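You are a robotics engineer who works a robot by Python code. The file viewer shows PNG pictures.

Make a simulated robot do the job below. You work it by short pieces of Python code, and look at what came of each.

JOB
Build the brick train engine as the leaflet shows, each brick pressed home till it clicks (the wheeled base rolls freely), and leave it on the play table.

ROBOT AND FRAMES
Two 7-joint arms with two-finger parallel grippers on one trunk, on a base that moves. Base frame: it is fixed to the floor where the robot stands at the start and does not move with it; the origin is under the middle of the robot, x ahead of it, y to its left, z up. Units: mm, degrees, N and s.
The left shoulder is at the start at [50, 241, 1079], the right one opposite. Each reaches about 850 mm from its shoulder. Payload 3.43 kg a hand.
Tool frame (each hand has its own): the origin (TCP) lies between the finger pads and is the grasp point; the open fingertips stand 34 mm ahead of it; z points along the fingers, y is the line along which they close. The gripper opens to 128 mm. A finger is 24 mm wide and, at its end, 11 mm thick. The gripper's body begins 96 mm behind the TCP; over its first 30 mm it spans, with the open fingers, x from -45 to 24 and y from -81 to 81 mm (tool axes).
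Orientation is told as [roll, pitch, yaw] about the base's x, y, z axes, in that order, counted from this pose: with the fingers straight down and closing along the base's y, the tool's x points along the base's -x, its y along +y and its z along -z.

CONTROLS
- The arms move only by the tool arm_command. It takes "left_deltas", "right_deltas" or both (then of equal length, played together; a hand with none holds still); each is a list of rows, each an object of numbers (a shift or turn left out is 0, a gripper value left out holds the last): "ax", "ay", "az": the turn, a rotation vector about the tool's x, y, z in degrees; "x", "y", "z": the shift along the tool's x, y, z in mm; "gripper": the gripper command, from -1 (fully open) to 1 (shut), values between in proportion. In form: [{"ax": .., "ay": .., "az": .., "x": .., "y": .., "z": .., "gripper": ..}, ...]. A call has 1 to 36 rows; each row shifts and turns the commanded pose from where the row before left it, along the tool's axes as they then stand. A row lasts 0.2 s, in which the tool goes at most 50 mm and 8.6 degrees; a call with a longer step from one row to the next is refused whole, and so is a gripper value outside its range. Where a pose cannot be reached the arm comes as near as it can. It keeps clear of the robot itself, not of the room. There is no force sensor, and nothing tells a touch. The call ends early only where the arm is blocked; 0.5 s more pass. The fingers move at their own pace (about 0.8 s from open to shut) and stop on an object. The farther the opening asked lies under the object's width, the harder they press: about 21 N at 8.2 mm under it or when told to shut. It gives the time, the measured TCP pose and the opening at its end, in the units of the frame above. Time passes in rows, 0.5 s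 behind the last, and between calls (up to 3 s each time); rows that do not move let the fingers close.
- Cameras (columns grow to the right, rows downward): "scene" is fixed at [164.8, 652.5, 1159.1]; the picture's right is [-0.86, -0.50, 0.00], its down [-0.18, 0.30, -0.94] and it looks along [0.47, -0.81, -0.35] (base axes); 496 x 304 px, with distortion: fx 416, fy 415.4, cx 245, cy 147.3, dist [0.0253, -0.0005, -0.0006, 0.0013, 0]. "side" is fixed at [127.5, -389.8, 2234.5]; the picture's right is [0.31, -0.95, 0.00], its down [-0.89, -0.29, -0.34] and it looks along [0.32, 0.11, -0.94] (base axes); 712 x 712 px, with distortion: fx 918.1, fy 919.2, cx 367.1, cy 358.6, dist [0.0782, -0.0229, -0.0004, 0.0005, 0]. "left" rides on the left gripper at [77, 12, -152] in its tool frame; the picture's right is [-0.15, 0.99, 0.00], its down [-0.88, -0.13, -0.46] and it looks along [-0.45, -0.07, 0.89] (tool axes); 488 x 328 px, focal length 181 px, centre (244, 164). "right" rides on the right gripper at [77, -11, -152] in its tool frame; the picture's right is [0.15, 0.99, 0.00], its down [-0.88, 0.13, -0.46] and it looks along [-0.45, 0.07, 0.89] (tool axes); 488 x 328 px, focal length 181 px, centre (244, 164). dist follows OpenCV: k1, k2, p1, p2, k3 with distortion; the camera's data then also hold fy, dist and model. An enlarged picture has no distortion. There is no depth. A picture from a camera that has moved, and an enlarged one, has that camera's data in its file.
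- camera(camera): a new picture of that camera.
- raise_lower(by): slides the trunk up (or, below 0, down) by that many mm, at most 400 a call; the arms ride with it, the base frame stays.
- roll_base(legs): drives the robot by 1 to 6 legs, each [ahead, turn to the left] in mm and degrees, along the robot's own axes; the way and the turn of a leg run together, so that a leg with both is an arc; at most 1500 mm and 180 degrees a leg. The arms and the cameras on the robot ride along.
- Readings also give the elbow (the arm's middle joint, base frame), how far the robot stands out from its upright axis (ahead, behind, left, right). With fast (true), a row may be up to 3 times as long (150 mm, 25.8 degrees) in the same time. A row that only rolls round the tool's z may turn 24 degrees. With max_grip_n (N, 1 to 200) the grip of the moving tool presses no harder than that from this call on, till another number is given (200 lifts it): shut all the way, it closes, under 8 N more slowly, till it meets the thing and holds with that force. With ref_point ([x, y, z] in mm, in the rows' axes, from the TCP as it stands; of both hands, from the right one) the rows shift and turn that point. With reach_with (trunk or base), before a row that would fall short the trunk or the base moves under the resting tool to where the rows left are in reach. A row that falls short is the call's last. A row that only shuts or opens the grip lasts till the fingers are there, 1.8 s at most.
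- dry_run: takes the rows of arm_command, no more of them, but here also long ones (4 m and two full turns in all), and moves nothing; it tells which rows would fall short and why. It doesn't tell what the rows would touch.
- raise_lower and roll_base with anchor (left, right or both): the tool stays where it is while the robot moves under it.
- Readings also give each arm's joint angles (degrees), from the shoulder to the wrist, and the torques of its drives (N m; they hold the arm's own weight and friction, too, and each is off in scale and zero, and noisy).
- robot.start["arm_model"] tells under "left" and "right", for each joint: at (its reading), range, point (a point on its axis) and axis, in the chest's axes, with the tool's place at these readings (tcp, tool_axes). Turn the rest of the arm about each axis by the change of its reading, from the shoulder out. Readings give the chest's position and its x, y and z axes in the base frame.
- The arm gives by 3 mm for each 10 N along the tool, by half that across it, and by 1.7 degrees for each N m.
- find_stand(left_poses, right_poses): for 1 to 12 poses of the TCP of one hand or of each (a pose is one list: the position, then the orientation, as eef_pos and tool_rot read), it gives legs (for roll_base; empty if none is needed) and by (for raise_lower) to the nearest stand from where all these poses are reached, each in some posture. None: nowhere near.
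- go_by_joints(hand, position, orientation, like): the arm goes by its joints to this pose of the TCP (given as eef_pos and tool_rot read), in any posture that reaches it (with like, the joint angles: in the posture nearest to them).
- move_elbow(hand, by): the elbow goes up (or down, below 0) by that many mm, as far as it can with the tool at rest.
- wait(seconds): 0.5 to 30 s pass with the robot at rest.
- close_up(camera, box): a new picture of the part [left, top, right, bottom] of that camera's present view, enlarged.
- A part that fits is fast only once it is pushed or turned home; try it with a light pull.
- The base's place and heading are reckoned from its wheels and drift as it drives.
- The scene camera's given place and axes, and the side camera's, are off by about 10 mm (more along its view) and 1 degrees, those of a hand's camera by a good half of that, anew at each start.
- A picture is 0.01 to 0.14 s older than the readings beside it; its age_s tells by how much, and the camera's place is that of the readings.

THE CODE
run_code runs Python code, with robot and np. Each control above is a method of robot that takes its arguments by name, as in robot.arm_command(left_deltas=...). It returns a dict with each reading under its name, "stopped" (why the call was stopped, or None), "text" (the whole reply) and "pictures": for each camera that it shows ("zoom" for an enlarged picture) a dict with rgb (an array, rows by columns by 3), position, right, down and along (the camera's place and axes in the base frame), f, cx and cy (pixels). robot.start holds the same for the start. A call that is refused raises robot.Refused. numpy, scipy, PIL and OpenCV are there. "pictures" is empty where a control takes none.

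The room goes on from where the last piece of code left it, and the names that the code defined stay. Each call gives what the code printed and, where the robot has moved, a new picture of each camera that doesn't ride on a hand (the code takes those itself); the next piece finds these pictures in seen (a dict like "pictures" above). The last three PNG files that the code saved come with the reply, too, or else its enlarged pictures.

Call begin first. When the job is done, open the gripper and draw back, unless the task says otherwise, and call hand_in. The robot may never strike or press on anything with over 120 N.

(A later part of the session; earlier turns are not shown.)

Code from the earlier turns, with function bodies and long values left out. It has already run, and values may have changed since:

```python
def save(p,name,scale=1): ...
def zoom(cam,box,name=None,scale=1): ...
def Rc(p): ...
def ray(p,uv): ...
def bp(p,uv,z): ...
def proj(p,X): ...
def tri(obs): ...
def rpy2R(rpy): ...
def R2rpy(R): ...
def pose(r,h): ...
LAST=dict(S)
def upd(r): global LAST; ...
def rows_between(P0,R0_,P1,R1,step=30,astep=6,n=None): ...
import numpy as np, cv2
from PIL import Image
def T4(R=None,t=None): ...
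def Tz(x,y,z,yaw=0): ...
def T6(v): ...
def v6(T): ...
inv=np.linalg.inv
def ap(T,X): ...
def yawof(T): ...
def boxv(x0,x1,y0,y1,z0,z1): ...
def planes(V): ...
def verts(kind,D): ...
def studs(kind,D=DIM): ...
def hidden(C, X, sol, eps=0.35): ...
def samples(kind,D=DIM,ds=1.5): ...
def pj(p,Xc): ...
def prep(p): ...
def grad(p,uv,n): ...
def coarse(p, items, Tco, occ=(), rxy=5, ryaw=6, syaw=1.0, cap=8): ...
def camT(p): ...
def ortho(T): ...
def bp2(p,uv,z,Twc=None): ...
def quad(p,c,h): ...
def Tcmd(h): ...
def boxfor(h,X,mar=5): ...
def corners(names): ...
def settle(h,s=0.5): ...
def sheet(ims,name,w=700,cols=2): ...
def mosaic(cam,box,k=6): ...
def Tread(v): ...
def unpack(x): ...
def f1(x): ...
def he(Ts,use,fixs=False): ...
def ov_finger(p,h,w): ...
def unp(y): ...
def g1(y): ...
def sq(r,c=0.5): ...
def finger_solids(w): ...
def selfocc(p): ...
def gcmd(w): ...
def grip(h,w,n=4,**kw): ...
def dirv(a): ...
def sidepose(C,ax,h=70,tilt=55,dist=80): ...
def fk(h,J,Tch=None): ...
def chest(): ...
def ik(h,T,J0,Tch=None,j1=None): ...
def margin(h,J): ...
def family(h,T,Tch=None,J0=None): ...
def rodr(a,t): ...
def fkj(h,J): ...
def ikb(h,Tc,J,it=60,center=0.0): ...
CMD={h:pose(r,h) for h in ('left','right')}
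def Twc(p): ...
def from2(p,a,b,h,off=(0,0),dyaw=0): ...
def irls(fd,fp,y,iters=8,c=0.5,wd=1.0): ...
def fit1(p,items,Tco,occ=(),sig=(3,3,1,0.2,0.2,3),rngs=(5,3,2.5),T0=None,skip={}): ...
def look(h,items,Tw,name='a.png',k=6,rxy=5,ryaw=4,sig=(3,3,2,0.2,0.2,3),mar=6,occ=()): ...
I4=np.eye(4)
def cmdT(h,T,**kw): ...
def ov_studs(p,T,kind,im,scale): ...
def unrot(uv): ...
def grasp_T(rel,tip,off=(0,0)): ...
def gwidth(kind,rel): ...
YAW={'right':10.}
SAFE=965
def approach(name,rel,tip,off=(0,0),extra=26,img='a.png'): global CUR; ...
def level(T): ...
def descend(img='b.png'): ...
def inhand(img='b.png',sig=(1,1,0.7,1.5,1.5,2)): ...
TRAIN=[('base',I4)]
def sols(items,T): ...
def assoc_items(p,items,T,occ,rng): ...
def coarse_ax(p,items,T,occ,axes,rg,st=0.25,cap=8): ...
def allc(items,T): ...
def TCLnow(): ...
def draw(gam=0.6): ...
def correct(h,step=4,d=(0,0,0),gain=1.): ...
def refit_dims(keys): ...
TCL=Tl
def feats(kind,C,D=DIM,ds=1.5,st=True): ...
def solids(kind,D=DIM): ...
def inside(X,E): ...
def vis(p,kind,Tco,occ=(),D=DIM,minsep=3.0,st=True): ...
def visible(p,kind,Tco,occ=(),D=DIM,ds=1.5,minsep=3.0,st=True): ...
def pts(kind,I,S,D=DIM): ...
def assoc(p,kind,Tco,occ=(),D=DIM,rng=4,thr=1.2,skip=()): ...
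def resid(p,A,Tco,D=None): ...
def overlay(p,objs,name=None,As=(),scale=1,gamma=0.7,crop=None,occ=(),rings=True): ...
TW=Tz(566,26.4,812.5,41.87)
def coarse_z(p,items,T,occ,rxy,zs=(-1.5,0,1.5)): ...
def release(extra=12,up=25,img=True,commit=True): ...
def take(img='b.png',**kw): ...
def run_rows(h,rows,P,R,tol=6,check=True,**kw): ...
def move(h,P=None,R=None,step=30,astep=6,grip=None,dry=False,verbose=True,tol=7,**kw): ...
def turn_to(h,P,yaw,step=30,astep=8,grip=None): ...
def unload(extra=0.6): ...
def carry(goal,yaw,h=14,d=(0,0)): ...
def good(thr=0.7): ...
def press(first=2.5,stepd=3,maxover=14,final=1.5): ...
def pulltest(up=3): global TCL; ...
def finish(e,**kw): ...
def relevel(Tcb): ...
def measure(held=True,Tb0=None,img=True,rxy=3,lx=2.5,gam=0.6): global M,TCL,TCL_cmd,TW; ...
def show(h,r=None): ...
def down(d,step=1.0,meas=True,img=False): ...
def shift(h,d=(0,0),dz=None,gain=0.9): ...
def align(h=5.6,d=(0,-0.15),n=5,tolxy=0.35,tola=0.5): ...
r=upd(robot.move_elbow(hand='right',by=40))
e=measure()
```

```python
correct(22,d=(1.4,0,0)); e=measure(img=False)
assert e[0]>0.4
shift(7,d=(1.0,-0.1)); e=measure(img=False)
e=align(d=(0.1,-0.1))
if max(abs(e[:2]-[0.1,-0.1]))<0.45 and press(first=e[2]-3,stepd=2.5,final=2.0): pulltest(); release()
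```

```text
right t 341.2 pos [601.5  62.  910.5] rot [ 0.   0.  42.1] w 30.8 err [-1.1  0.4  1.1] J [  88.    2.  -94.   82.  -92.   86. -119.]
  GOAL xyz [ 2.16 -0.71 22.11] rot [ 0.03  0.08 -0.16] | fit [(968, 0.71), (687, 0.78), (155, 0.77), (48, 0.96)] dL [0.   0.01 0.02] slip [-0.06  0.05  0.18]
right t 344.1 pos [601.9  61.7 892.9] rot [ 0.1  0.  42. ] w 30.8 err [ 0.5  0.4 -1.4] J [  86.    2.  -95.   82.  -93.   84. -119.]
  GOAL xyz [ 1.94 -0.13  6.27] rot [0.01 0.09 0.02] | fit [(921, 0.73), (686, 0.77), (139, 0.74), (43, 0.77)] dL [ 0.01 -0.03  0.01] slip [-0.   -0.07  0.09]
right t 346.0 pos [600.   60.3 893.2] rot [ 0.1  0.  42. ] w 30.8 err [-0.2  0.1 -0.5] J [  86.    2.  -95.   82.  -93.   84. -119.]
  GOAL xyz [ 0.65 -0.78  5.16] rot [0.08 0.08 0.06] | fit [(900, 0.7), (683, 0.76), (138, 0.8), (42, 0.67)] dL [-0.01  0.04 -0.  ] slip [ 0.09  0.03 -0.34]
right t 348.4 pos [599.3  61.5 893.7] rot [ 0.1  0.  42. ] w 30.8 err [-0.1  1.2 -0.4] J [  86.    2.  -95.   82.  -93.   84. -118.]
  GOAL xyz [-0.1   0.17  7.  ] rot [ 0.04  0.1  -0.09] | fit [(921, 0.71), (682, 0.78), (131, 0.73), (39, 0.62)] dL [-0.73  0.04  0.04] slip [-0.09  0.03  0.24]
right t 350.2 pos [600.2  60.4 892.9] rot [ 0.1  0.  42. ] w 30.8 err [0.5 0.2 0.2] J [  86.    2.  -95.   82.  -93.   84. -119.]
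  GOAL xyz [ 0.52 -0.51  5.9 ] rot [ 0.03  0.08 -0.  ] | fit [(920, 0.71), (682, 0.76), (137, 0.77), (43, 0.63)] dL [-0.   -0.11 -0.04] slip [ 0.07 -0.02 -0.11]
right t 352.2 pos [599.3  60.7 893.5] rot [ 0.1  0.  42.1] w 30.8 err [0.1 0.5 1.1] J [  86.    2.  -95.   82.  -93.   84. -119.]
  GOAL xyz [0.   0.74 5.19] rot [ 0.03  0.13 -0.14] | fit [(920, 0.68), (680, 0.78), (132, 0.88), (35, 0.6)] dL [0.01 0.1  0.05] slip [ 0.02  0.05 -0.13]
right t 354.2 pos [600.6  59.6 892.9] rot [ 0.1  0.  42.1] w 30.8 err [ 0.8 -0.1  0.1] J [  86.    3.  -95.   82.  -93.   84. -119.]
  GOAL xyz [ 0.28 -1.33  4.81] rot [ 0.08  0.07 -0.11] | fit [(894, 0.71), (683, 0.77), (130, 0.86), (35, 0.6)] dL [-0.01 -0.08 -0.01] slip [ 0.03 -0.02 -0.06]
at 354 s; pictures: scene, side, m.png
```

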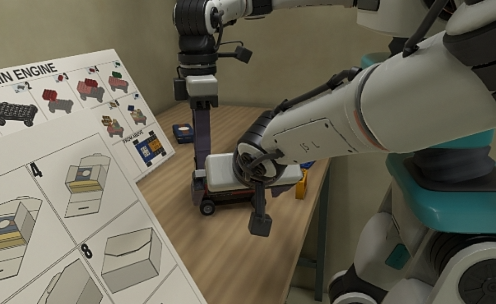

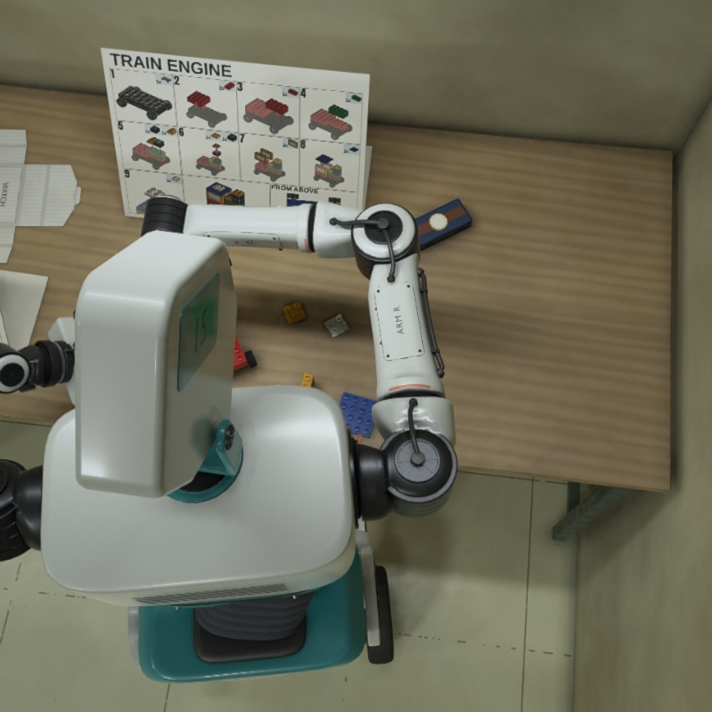

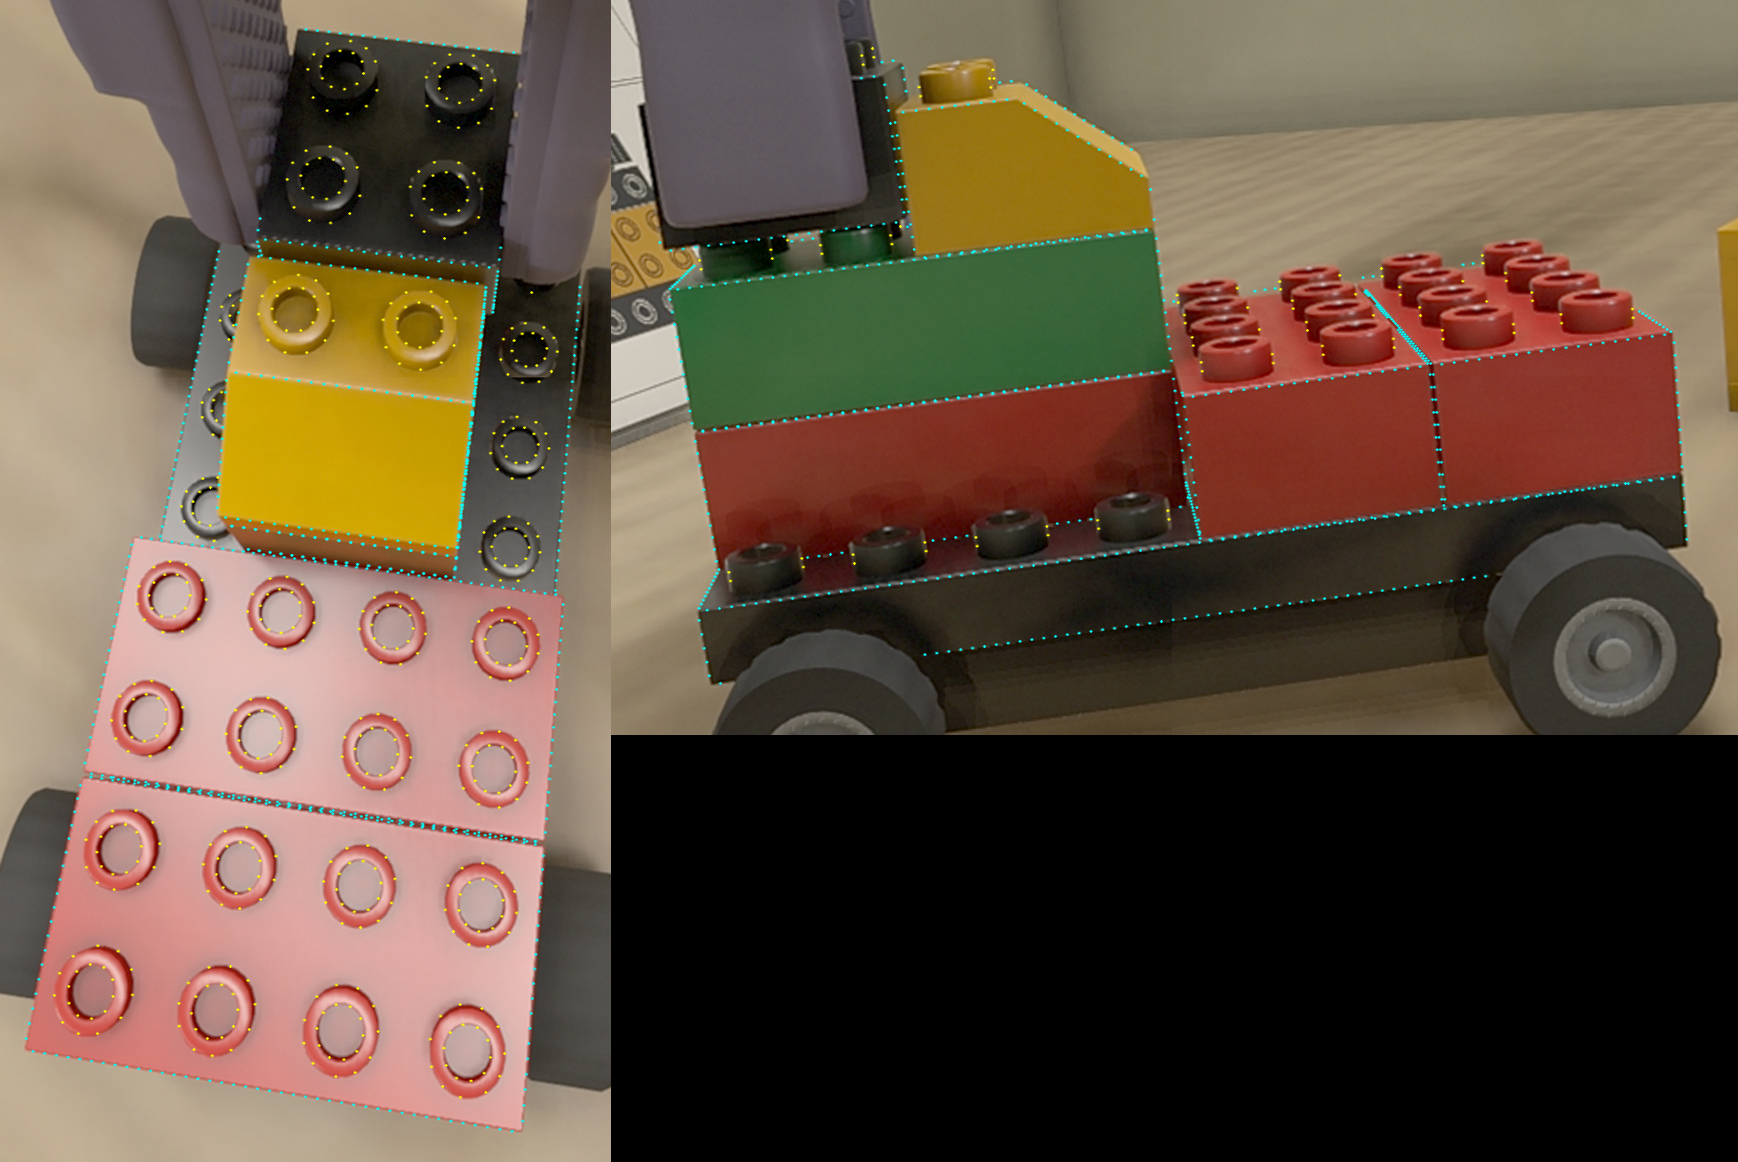

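```python
def engage(d=(0,-0.1),n=6,first_gain=0.6):
    e=M['e']; zc=CMD['right'][0][2]-e[2]   # commanded z for zero gap
    for i in range(n):
        g=first_gain if i==0 else 0.5
        shift(0,d=d,dz=zc+3.0-CMD['right'][0][2],gain=g); e=measure(img=False)
        if e[2]<4.15 and max(abs(e[:2]-d))<0.5: print('ENGAGED'); return True
        if max(abs(e[:2]-d))<0.4:
            e=down(1.2)
            if e[2]<4.15 and max(abs(e[:2]-d))<0.5: print('ENGAGED'); return True
    draw(); return False
if engage(d=(0.1,-0.1)) and press(first=2.5,stepd=2.5,final=2.0): pulltest(); release()
```

```text
right t 356.0 pos [599.3  60.1 891.6] rot [ 0.   0.  42.1] w 30.8 err [ 0.1 -0.1  0.6] J [  86.    2.  -95.   82.  -93.   84. -119.]
  GOAL xyz [ 0.08 -0.08  3.72] rot [0.04 0.06 0.04] | fit [(915, 0.71), (677, 0.79), (130, 0.84), (34, 0.59)] dL [ 0.41 -0.11 -0.03] slip [-0.06  0.01  0.16]
ENGAGED
right t 357.2 pos [599.7  60.6 891.2] rot [-0.1 -0.1 41.9] w 30.8 err [0.5 0.4 2.7] J [  86.    2.  -95.   82.  -93.   84. -119.]
  GOAL xyz [ 0.04 -0.1   3.29] rot [-0.14  0.07  0.18] | fit [(916, 0.69), (677, 0.78), (136, 0.79), (37, 0.49)] dL [ 0.82  0.15 -0.  ] slip [-0.05 -0.06  0.08]
right t 358.7 pos [601.   60.6 889.6] rot [ 0.  -0.2 41.9] w 30.8 err [1.8 0.4 3.6] J [  86.    2.  -95.   82.  -93.   84. -119.]
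  GOAL xyz [ 0.01 -0.06  2.23] rot [ 0.04 -0.08  0.31] | fit [(914, 0.72), (665, 0.75), (133, 0.74), (39, 0.49)] dL [ 1.07 -0.07 -0.18] slip [-0.04  0.03  0.12]
right t 360.1 pos [600.7  60.  887.6] rot [ 0.  -0.2 41.9] w 30.8 err [ 1.5 -0.2  4.1] J [  86.    2.  -96.   82.  -94.   84. -119.]
  GOAL xyz [-0.26 -0.1   0.1 ] rot [-0.02 -0.27  0.24] | fit [(914, 0.72), (661, 0.78), (127, 0.73), (38, 0.68)] dL [-0.77 -0.   -0.08] slip [-0.31 -0.06  0.18]
right t 361.2 pos [600.6  59.9 887.5] rot [-0.1 -0.2 41.9] w 30.8 err [ 1.4 -0.3  6. ] J [  86.    2.  -96.   82.  -94.   84. -119.]
HOME
right t 362.6 pos [600.6  59.8 887.5] rot [ 0.  -0.1 42.1] w 30.8 err [ 1.4 -0.4  0.6] J [  86.    2.  -96.   82.  -93.   84. -119.]
  GOAL xyz [-0.28 -0.12  0.09] rot [-0.05 -0.23  0.14] | fit [(913, 0.71), (660, 0.77), (133, 0.77), (38, 0.82)] dL [-0.73  0.01  0.13] slip [-0.04 -0.02  0.13]
right t 364.1 pos [599.9  60.9 891. ] rot [ 0.  -0.1 42. ] w 30.8 err [0.7 0.7 1.1] J [  86.    2.  -95.   82.  -93.   84. -119.]
  GOAL xyz [-0.32 -0.22  1.82] rot [-0.03  0.24  0.06] | fit [(818, 0.55), (643, 0.78), (134, 0.8), (20, 0.75)] dL [-0.47  0.29  2.81] slip [-0.46 -0.03  0.95]
PULL: train rose 2.81 gap 1.82
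right t 365.7 pos [600.5  61.2 888.5] rot [ 0.   0.  41.9] w 30.8 err [1.3 1.  1.9] J [  86.    2.  -96.   82.  -93.   84. -119.]
right width 43.8
right t 368.3 pos [598.8  60.3 911.9] rot [ 0.1 -0.1 41.9] w 43.8 err [-0.4  0.1  0.3] J [  88.    3.  -94.   83.  -92.   86. -118.]
  GOAL xyz [-0.12 -0.03 -0.01] rot [ 0.23 -0.23  0.35] | fit [(926, 0.77), (660, 0.79), (166, 0.67), (76, 0.76)] dL [-0.01  0.24  0.16] slip 
placed blk1 6
at 368 s; pictures: scene, side, m.png
```

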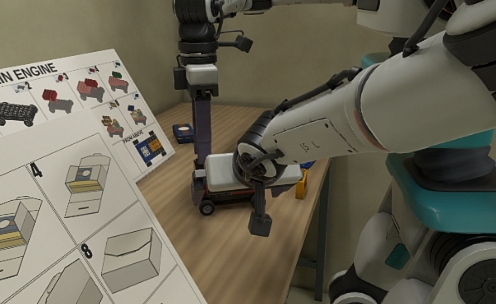

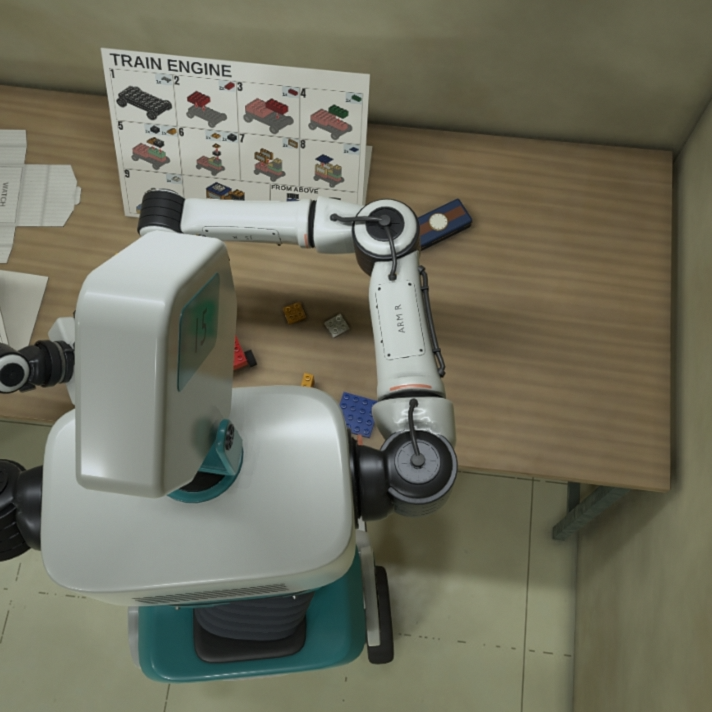

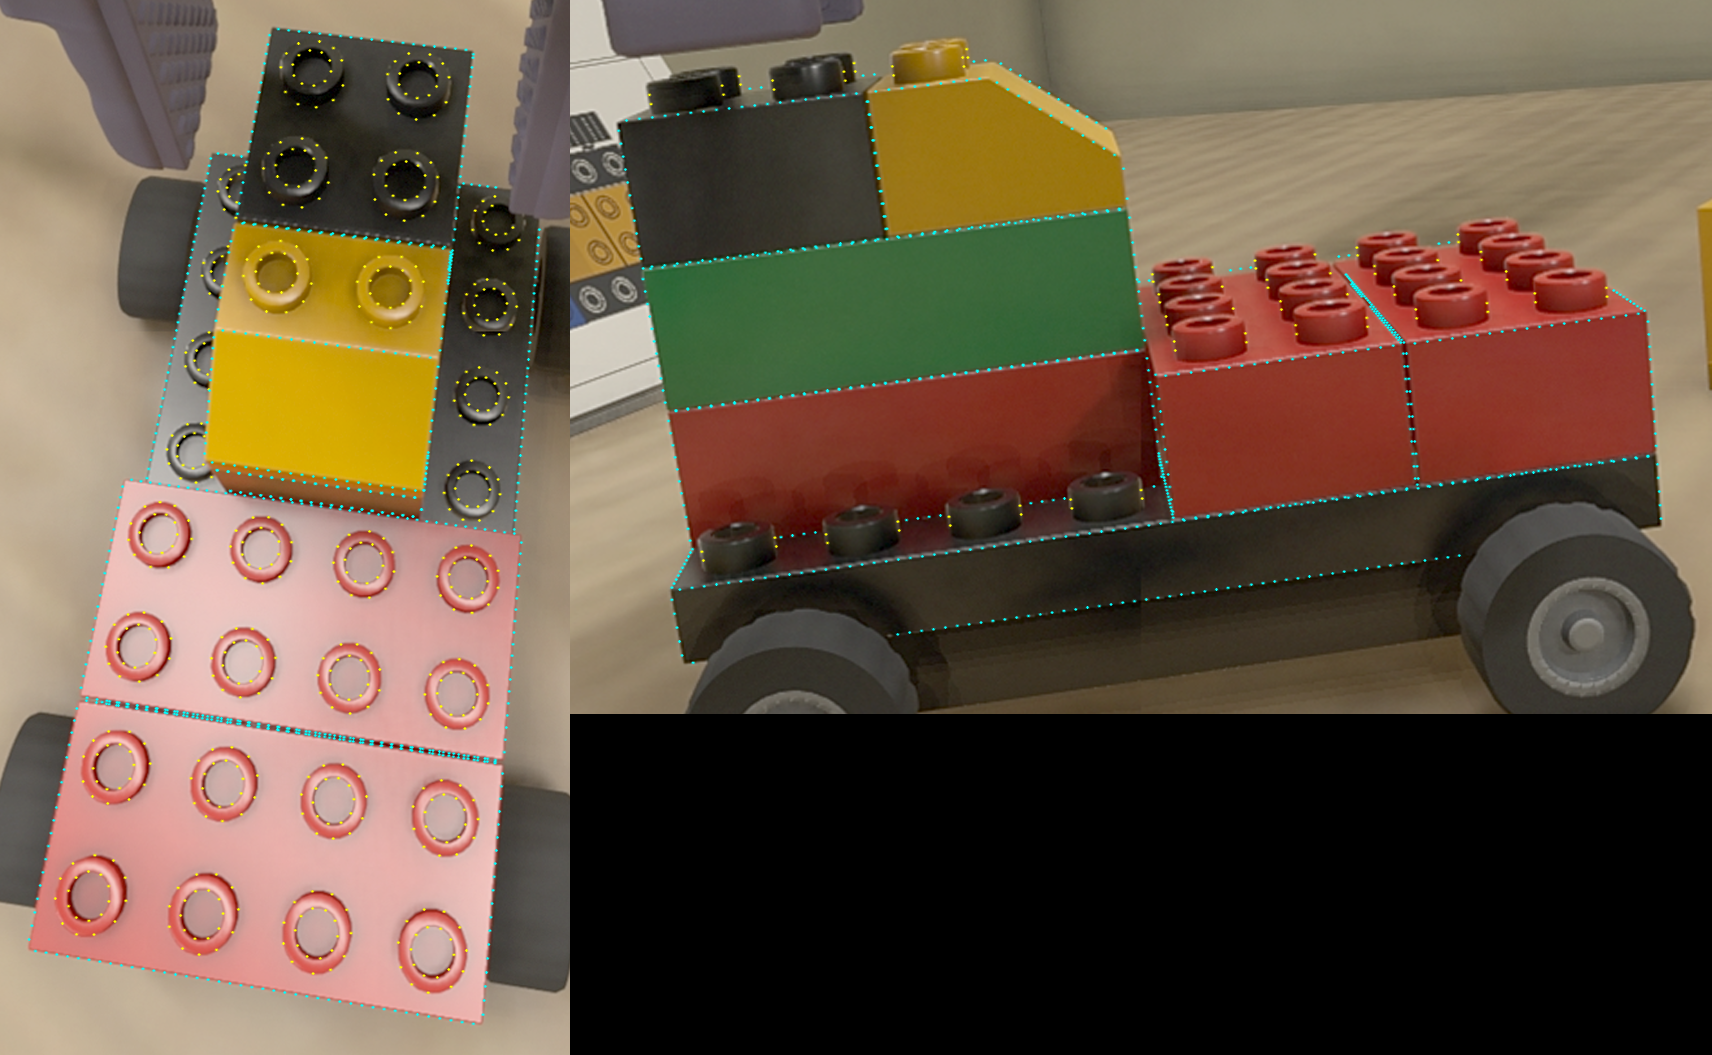

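```python
YAW['right']=42
move('right',[*CMD['right'][0][:2],975])
TCL_cmd=T4(pose(LAST,'left')[1],pose(LAST,'left')[0])
r=upd(robot.roll_base(legs=[[-95,0]],anchor='left')); r=upd(robot.wait(seconds=1)); print(r['text'])
CMD={h:pose(r,h) for h in ('left','right')}; YAW['right']=r['right_tool_rot'][2]
def reloc_left(img='a.png'):
    global TCL,TCL_cmd
    Tl0=TCLnow(); uv=pj(dict(f=181.1,cx=244,cy=164),ap(Tl0,allc(TRAIN,I4)))
    p=mosaic('left',[*(uv.min(0)-8),*(uv.max(0)+8)]); oc=selfocc(p)
    g=coarse_ax(p,TRAIN,Tl0,oc,[(1,0,0),(0,0,1)],(6,6),st=0.3)
    Tl,info=fit1(p,TRAIN,Tl0@T4(t=g),oc,sig=(3,4,3,0.5,0.5,1),rngs=(6,4,3,2.5)); print(g,info)
    TCL=Tl; TCL_cmd=Tcmd('left').copy()
    im=overlay(p,[(k,Tl@T) for k,T in TRAIN],occ=oc,crop=40,scale=1.5,gamma=0.6); Image.fromarray(im[::-1,::-1]).save(img); return p
reloc_left();
```

```text
right t 369.3 pos [597.9  62.1 975.9] rot [-0.1 -0.2 42. ] w 43.8 err [-1.3  1.9  0.9] J [  94.    3.  -89.   83.  -86.   92. -118.]
time: 372.7
left_eef_pos: [496.3, 105.8, 853.1]
left_tool_rot: [0.3, -52.0, -48.4]
left_width: 128.0
left_joint angles: [64.6, 63.7, -93.9, 107.8, 115.0, -25.7, -56.7]
left_joint torques: [9.64, 2.96, 7.22, 2.39, 0.43, 0.5, 0.02]
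left_elbow: [115.1, 345.3, 1116.2]
right_eef_pos: [512.6, 22.6, 976.1]
right_tool_rot: [0.1, -0.1, 41.7]
right_width: 43.8
right_joint angles: [93.6, 2.7, -89.2, 83.0, -86.6, 91.3, -118.4]
right_joint torques: [14.12, -0.38, 6.45, -0.11, 0.04, -0.02, -0.06]
right_elbow: [556.7, -275.2, 1204.1]
trunk travel left (down, up): [-354.0, 47.0]
robot x, y, heading: [137.4, -195.9, 23.1]
stands out: [530.0, 280.0, 574.0, 297.0]
chest position: [138.3, -198.3, 1183.7]
chest axes: [[0.9203, 0.3912, 0.0], [-0.3912, 0.9203, 0.0], [0.0, 0.0, 1.0]]
[-0.6 -0.  -0.3] {'n': 735, 'inl': 0.73, 'med': 0.48, 'd': [0.31, 0.27, -0.01, 0.38, -0.13, 0.16], 'sd': [0.03, 0.11, 0.04, 0.1, 0.03, 0.1]}
at 373 s; pictures: scene, side, a.png
```

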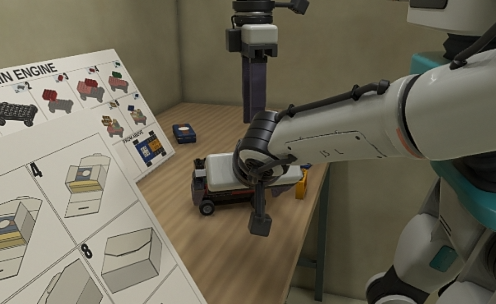

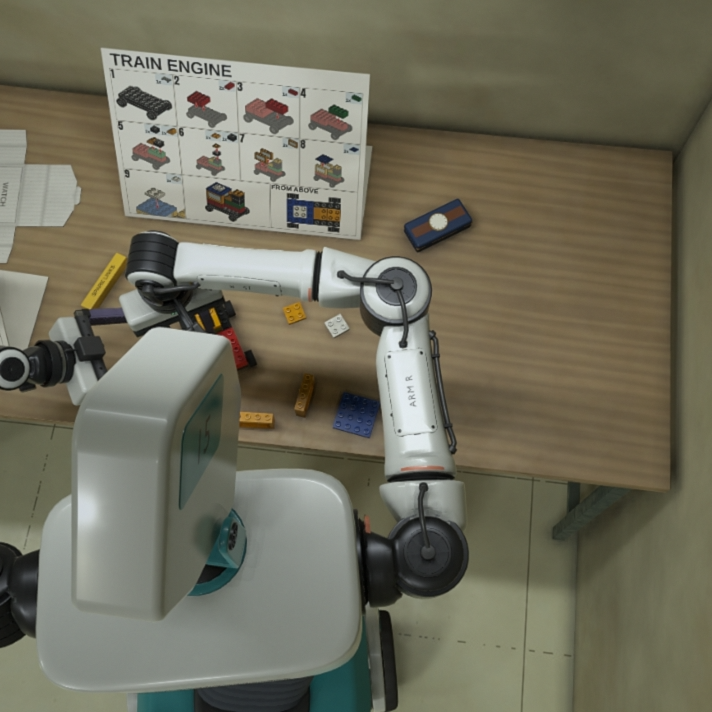

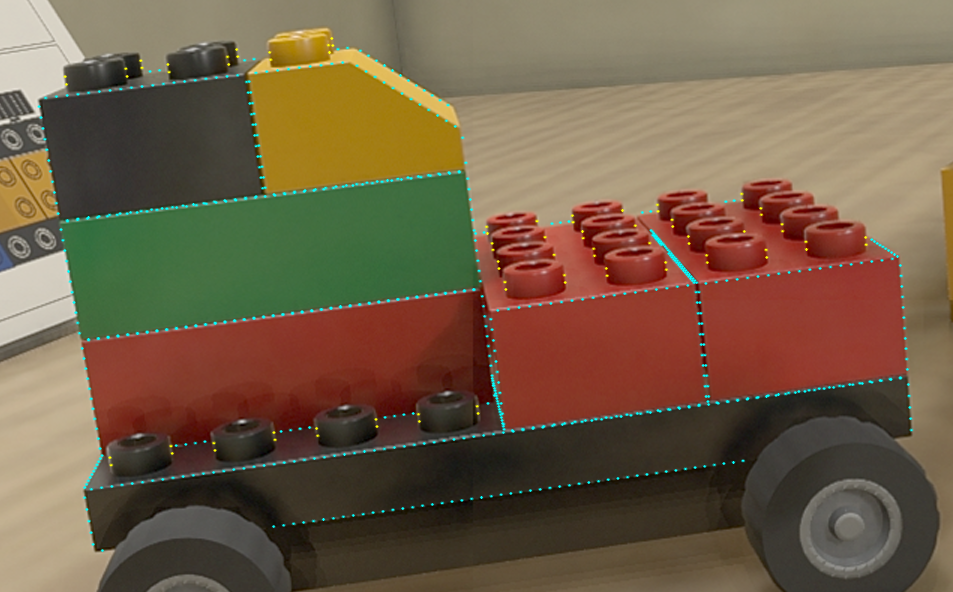

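```python
SAFE=970
approach('blk2',-90,5,extra=18,img='b.png'); descend(None); take('a.png')
carry(Tz(48,0,57.8,0)@Tz(0,0,0,90),42.2,h=13); e=measure(rxy=4)
```

```text
right t 375.8 pos [ 519.9 -316.5  967.8] rot [  0.2  -0.3 -37.3] w 49.9 err [-0.1  0.5 -2.2] J [ 93.  71. -89. 138. -87.  92. -52.]
right t 378.0 pos [ 519.2 -316.5  848.5] rot [  0.2  -0.1 -37.1] w 49.9 err [-0.8  0.5 -2.9] J [  76.   69.  -97.  135. -108.   79.  -52.]
look [ 521.45 -314.81  778.69] 53.16 score 7.2 {'n': 170, 'inl': 0.82, 'med': 0.34, 'd': [-0.12, -0.46, -1.51, -0.09, 0.03, -0.31], 'sd': [0.08, 0.12, 0.33, 0.12, 0.14, 0.16]}
look [ 521.23 -315.97  778.38] 53.23 score 7.2 {'n': 189, 'inl': 0.78, 'med': 0.43, 'd': [0.04, -0.81, -1.82, -0.07, 0.04, 0.07], 'sd': [0.06, 0.1, 0.24, 0.12, 0.14, 0.15]}
tool in obj [ 0.17 -0.87 44.32] want [ 0.  0. 39.]
right t 380.9 pos [ 522.  -315.3  818.8] rot [  0.2  -0.2 -36.7] w 49.9 err [ 0.7 -0.4 -0.5] J [  74.   67. -101.  132. -113.   75.  -52.]
look [ 522.3  -314.45  779.28] 53.09 score 7.2 {'n': 167, 'inl': 0.73, 'med': 0.3, 'd': [0.15, -0.41, -0.92, 0.0, 0.03, -0.07], 'sd': [0.07, 0.1, 0.24, 0.12, 0.14, 0.15]}
tool in obj [-0.88 -0.27 39.52] want [ 0.  0. 39.]
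right width 31.0
right t 383.6 pos [ 521.3 -314.8  848.4] rot [  0.2  -0.2 -36.7] w 31.0 err [ 0.   0.1 -0.9] J [  77.   68.  -98.  134. -109.   79.  -52.]
in hand {'n': 154, 'inl': 0.73, 'med': 0.33, 'd': [-1.0, 0.08, 0.06, -0.29, 0.08, 0.11], 'sd': [0.11, 0.11, 0.23, 0.16, 0.27, 0.18]}
 tool vs wanted grasp [-0.54  0.06 -0.46 -0.31  0.08 -0.1 ]
right t 388.7 pos [598.4  59.4 969.4] rot [-0.4 -0.1 42.6] w 31.0 err [-0.9 -2.  -0.6] J [  92.   -6.  -88.   54.  -90.   92. -140.]
right t 390.6 pos [599.8  61.8 920. ] rot [-0.3 -0.2 42.5] w 31.0 err [ 0.5  0.4 -2.1] J [  87.   -6.  -91.   54.  -92.   88. -140.]
  GOAL xyz [-0.85  0.89 12.21] rot [-0.42 -0.04  0.24] | fit [(977, 0.79), (732, 0.71), (159, 0.86), (49, 0.92)] dL [0.05 0.12 0.09] slip [-0.01  0.3   0.61]
at 391 s; pictures: scene, side, b.png, a.png, m.png
```

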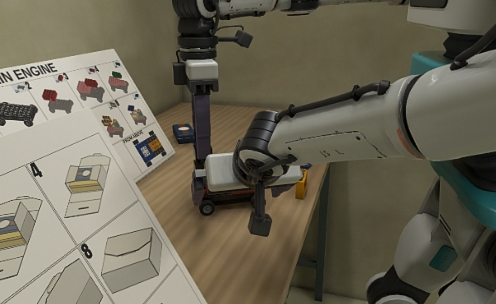

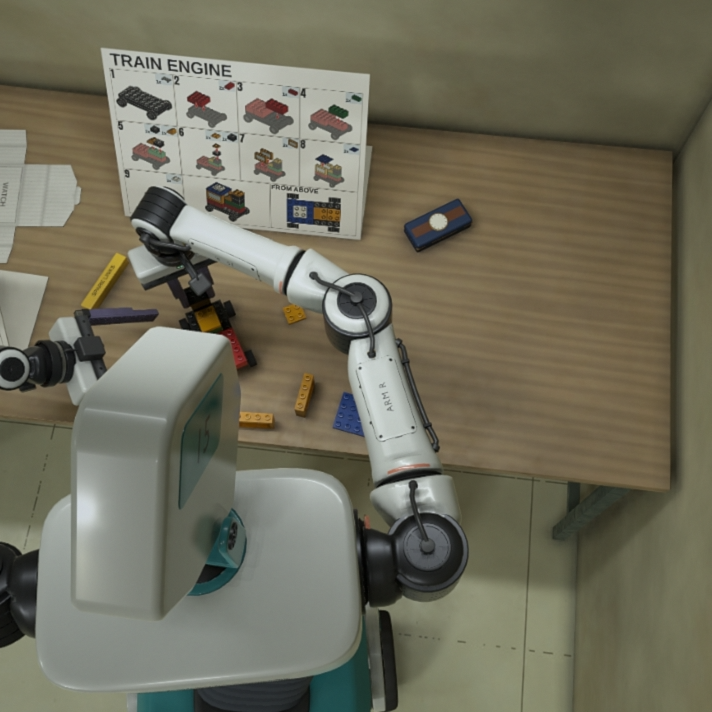

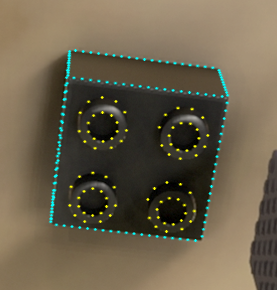

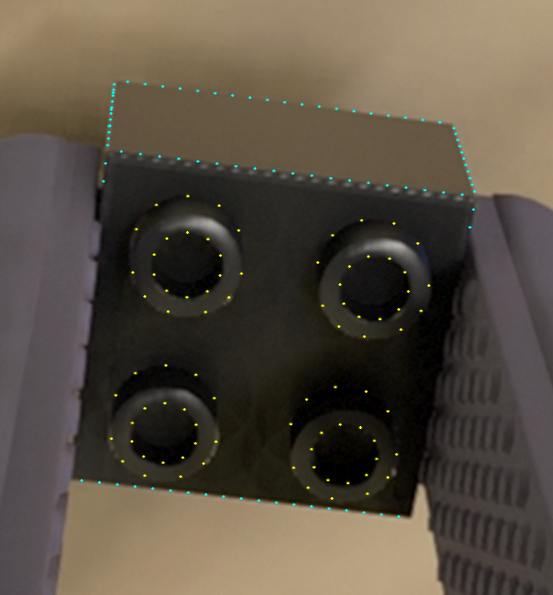

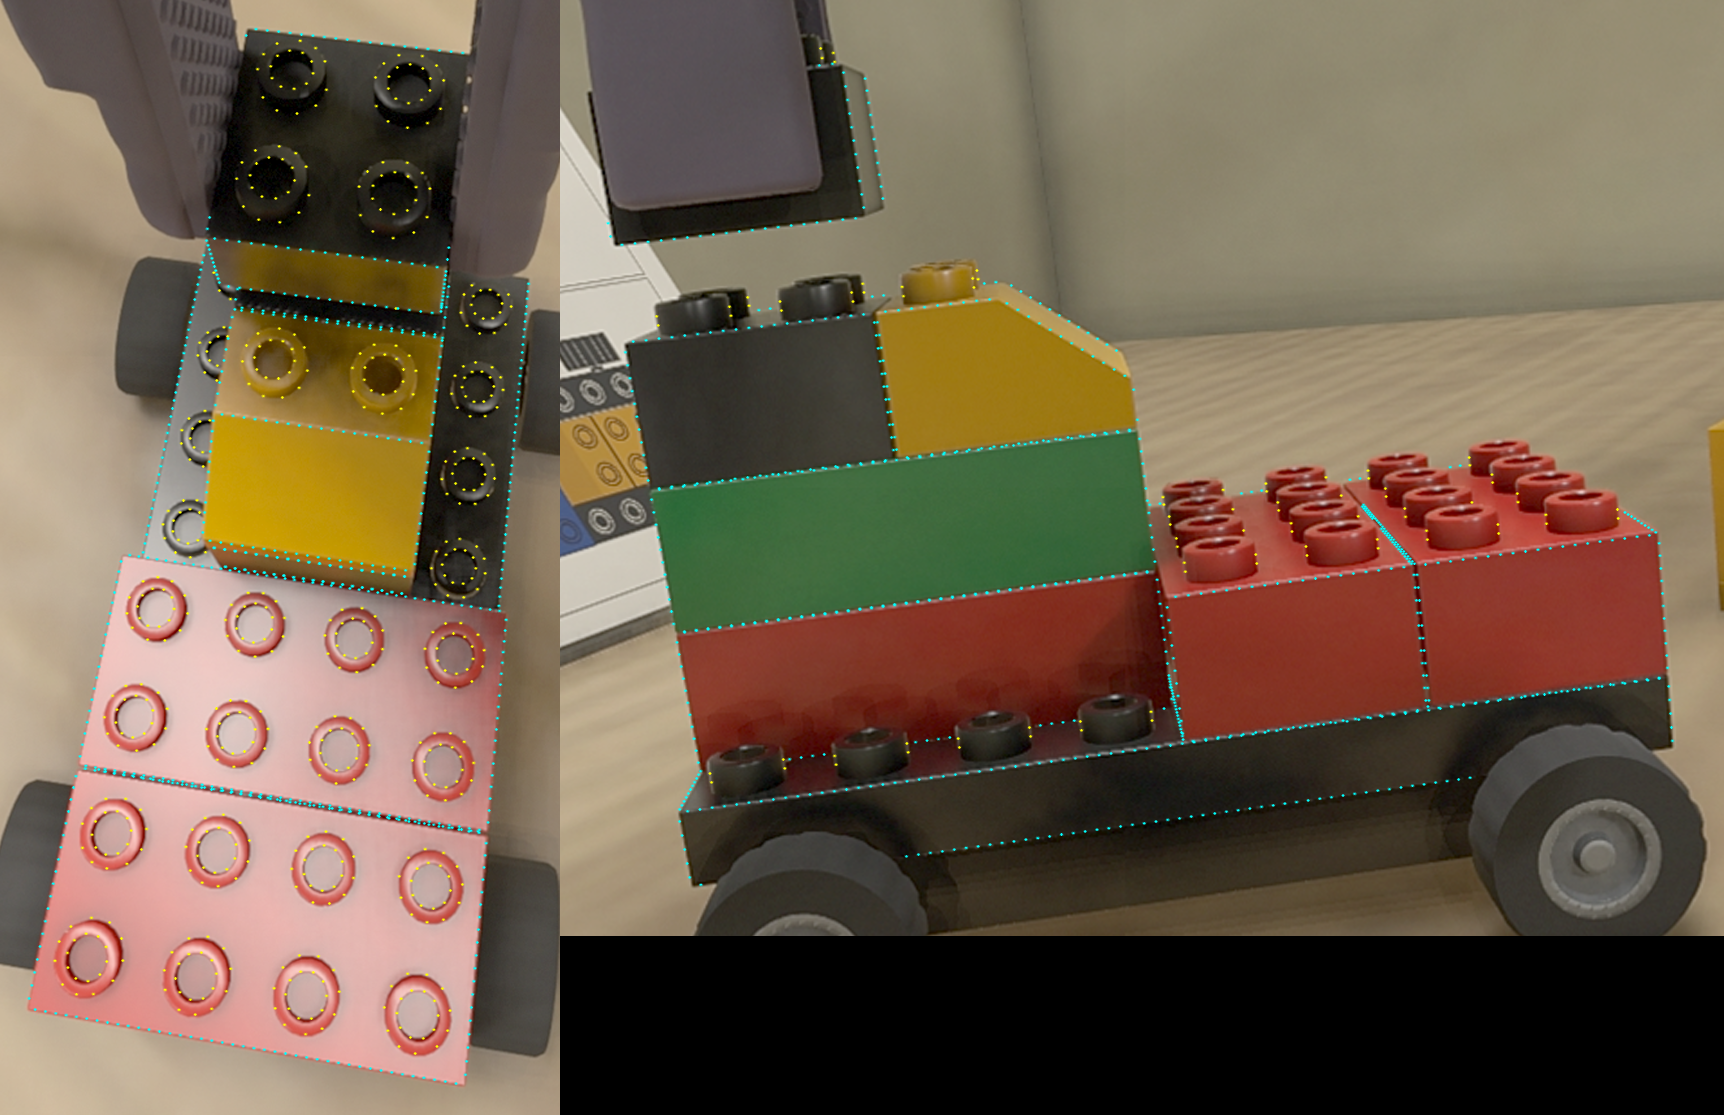

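```python
def pulltest(up=3):
    global TCL
    unload(); measure(img=False); A=M['Tl'].copy(); Tf=CUR['Tf'].copy(); z=TW[2,3]; TW[2,3]+=up-0.7
    e=down(-up); rise=v6(inv(A)@M['Tl'])[2]; print('PULL: train rose',round(rise,2),'gap',round(e[2],2))
    down(up+0.3,meas=False); TCL=A; TW[2,3]=z; CUR['Tf']=Tf
    return rise,e[2]
CMD['right']=(CMD['right'][0]+[0,0,-1.2],CMD['right'][1])
correct(7,d=(0,-0.1,0)); e=measure(img=False)
if engage(d=(0,-0.1),first_gain=0.7) and press(first=2.5,stepd=2.5,final=3.0): pulltest(); release()
```

```text
right t 392.0 pos [598.8  61.2 916.9] rot [ 0.3  0.2 42. ] w 31.0 err [-2.   0.1  1.3] J [  86.   -6.  -91.   53.  -92.   88. -140.]
  GOAL xyz [-0.84  0.75  7.65] rot [ 0.15  0.32 -0.23] | fit [(965, 0.79), (732, 0.7), (156, 0.88), (49, 0.9)] dL [-0.02  0.   -0.04] slip [-0.01 -0.02 -0.02]
right t 394.5 pos [601.6  60.8 911.7] rot [ 0.4  0.2 42. ] w 31.0 err [-0.  -0.2  0.7] J [  86.   -6.  -91.   53.  -92.   87. -140.]
  GOAL xyz [ 0.27 -0.11  3.28] rot [ 0.31  0.27 -0.11] | fit [(940, 0.78), (727, 0.71), (158, 0.82), (48, 0.79)] dL [-0.4  -0.3  -0.07] slip [ 0.05 -0.09 -0.19]
ENGAGED
right t 395.8 pos [601.6  60.8 911.5] rot [ 0.4  0.1 42. ] w 31.0 err [-0.  -0.2  3. ] J [  86.   -6.  -91.   53.  -93.   87. -140.]
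  GOAL xyz [ 0.27 -0.1   3.05] rot [ 0.32  0.2  -0.1 ] | fit [(941, 0.78), (726, 0.69), (163, 0.8), (48, 0.83)] dL [ 0.06  0.   -0.09] slip [ 0.01 -0.02 -0.03]
right t 397.2 pos [601.8  62.1 910.7] rot [ 0.3  0.  41.9] w 31.0 err [0.2 1.1 4.7] J [  86.   -6.  -91.   52.  -93.   87. -140.]
  GOAL xyz [ 0.26 -0.08  2.52] rot [ 0.33  0.05 -0.11] | fit [(938, 0.78), (718, 0.71), (161, 0.82), (48, 0.77)] dL [ 0.86  0.03 -0.14] slip [-0.   -0.    0.01]
right t 398.4 pos [600.7  61.3 907.9] rot [ 0.1  0.1 41.9] w 31.0 err [-0.9  0.3  4.4] J [  86.   -6.  -91.   52.  -93.   87. -140.]
  GOAL xyz [ 0.28  0.04 -0.01] rot [ 0.02  0.2  -0.05] | fit [(959, 0.79), (710, 0.7), (159, 0.68), (49, 0.78)] dL [-0.02  0.03 -0.16] slip [-0.04  0.04 -0.06]
right t 399.6 pos [601.2  61.9 907.6] rot [ 0.2 -0.1 41.9] w 31.0 err [-0.4  0.9  7.1] J [  86.   -6.  -91.   52.  -93.   87. -140.]
HOME
right t 401.1 pos [599.5  61.9 908.3] rot [ 0.1  0.1 41.9] w 31.0 err [-2.1  0.9  1.3] J [  86.   -6.  -91.   53.  -93.   87. -140.]
  GOAL xyz [0.3  0.09 0.02] rot [ 0.05 -0.08 -0.04] | fit [(960, 0.78), (712, 0.69), (159, 0.71), (49, 0.71)] dL [-1.36 -0.04  0.16] slip [-0.02 -0.04  0.34]
right t 402.4 pos [600.9  61.6 909.1] rot [ 0.3  0.1 41.9] w 31.0 err [-0.7  0.6 -0.9] J [  86.   -6.  -91.   53.  -93.   87. -140.]
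  GOAL xyz [ 0.31 -0.12  0.02] rot [ 0.25 -0.09 -0.07] | fit [(936, 0.79), (700, 0.71), (158, 0.73), (49, 0.73)] dL [0.06 1.12 1.99] slip [ 0.02 -0.01 -0.03]
PULL: train rose 1.99 gap 0.02
right t 404.2 pos [601.6  61.1 907.1] rot [ 0.4  0.1 42.1] w 31.0 err [-0.   0.1  0.4] J [  86.   -6.  -91.   52.  -93.   87. -140.]
right width 44.1
right t 406.9 pos [602.1  61.3 931.6] rot [ 0.3  0.2 42. ] w 44.1 err [ 0.5  0.3 -0.1] J [  88.   -6.  -90.   53.  -92.   89. -140.]
  GOAL xyz [ 0.04 -0.15  0.01] rot [ 0.06  0.61 -0.01] | fit [(967, 0.81), (706, 0.71), (165, 0.77), (83, 0.9)] dL [1.63 0.14 0.23] slip 
placed blk2 7
at 407 s; pictures: scene, side, m.png
```

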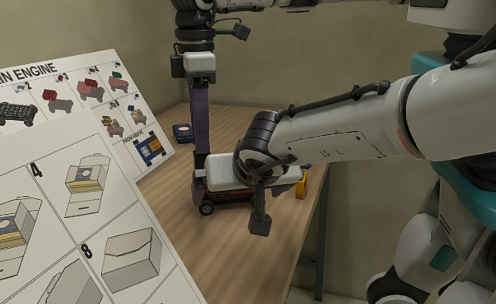

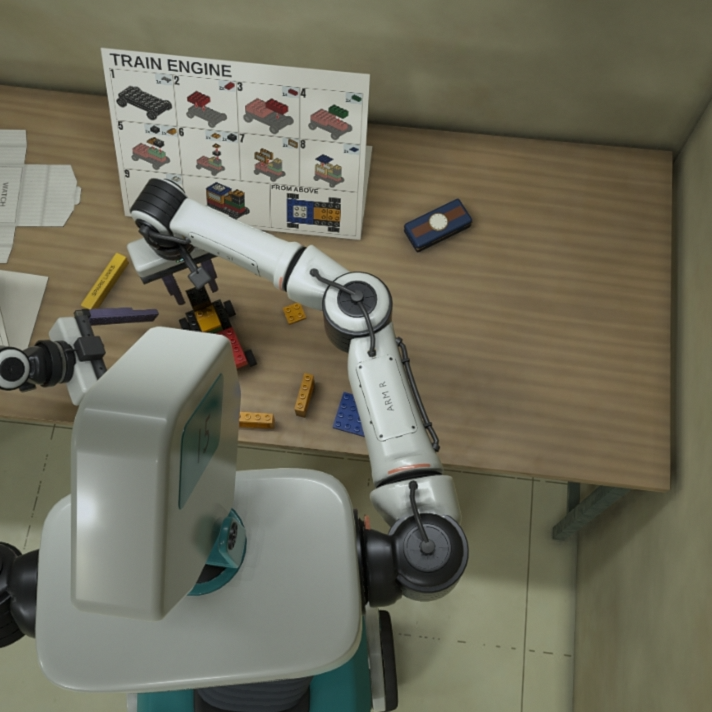

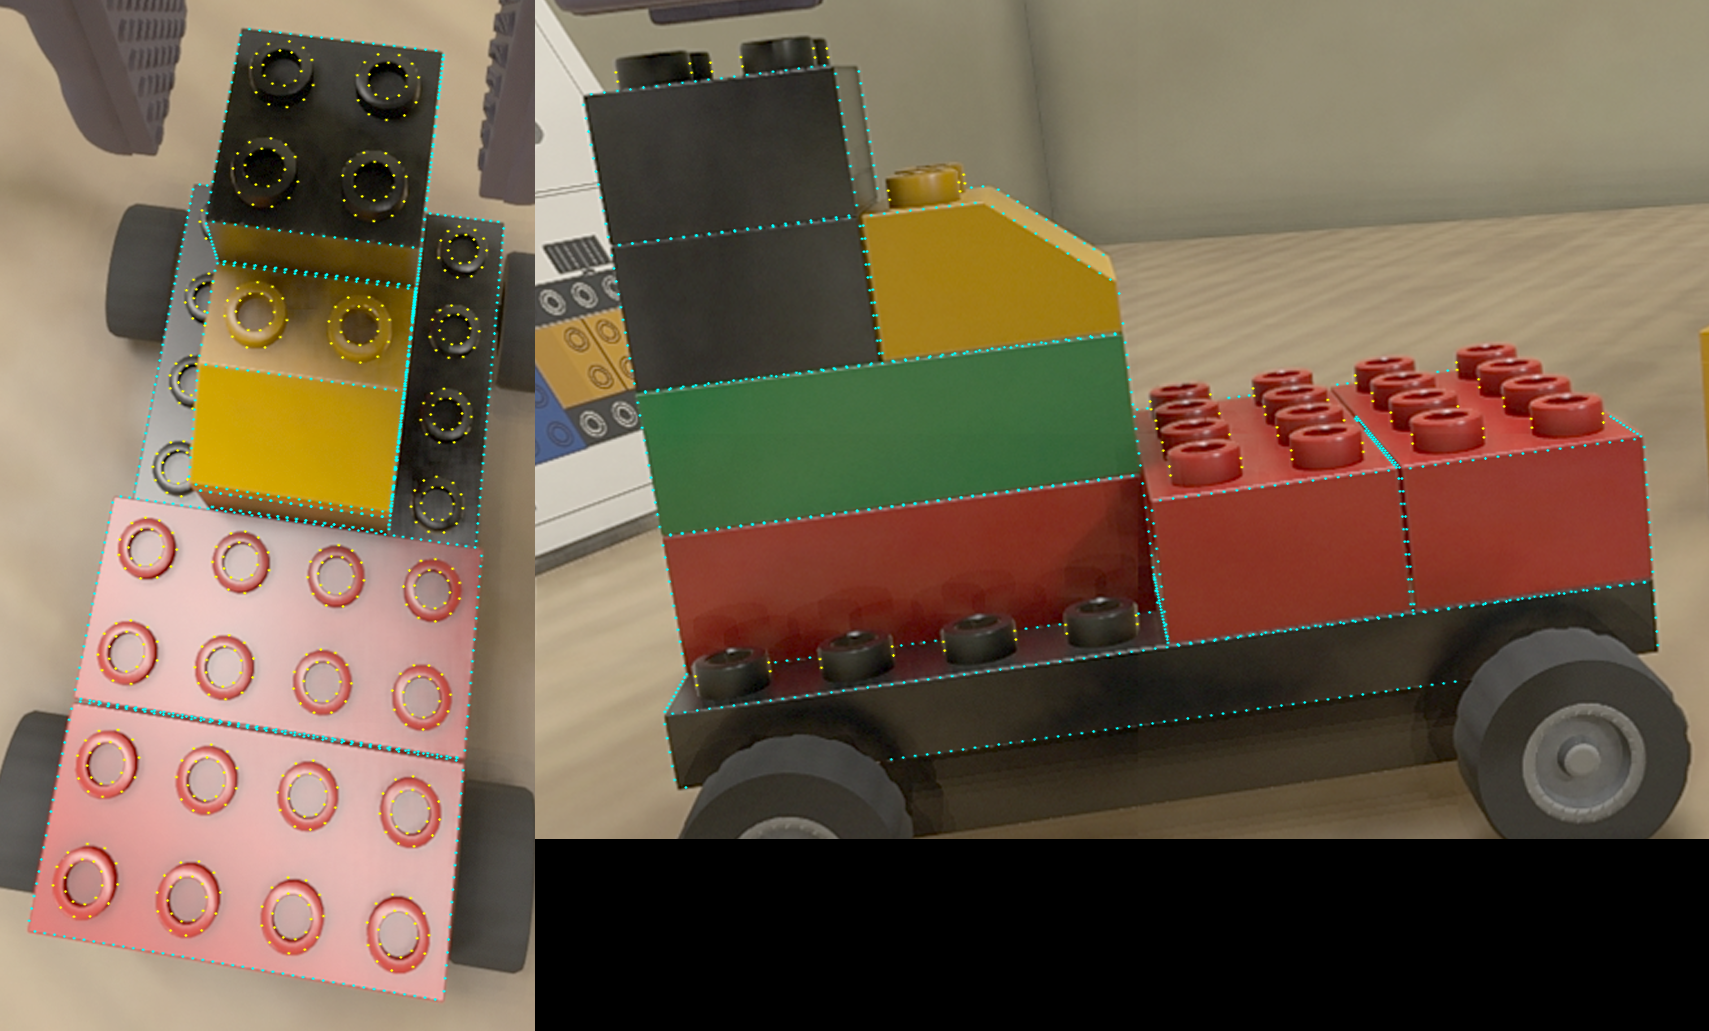

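```python
YAW['right']=42; TW=TW@T4(t=[0,0,0])
approach('yplate',0,2.2,extra=20,img=None); descend('a.png')
```

```text
right t 409.3 pos [656.6 -76.2 971.3] rot [-0.1  0.  37.7] w 51.9 err [0.6 0.1 1.3] J [  91.   21.  -88.   78.  -90.   93. -137.]
right t 411.7 pos [655.9 -75.1 837.7] rot [-0.2  0.  37.6] w 51.9 err [-0.1  1.2 -0.9] J [  79.   19.  -94.   75.  -98.   80. -138.]
look [658.88 -72.88 780.05] 40.01 score 7.2 {'n': 177, 'inl': 0.8, 'med': 0.37, 'd': [-0.07, -0.02, -0.15, -0.01, 0.03, -0.38], 'sd': [0.13, 0.04, 0.31, 0.15, 0.14, 0.16]}
look [658.5  -73.56 779.9 ] 39.92 score 7.0 {'n': 179, 'inl': 0.82, 'med': 0.44, 'd': [0.02, 0.12, -0.3, -0.01, 0.04, -0.09], 'sd': [0.13, 0.04, 0.29, 0.14, 0.14, 0.16]}
tool in obj [-0.01  0.32 41.  ] want [ 0.   0.  36.2]
right t 414.5 pos [660.5 -74.3 816.1] rot [-0.2  0.1 40.3] w 51.9 err [ 1.4 -0.1 -0.2] J [  77.   18.  -95.   71.  -99.   78. -142.]
look [659.82 -73.75 779.37] 40.14 score 7.2 {'n': 161, 'inl': 0.83, 'med': 0.39, 'd': [0.56, 0.18, -0.83, 0.01, 0.04, 0.14], 'sd': [0.13, 0.06, 0.31, 0.15, 0.14, 0.17]}
tool in obj [ 0.14 -0.85 36.73] want [ 0.   0.  36.2]
at 414 s; pictures: scene, side, a.png
```

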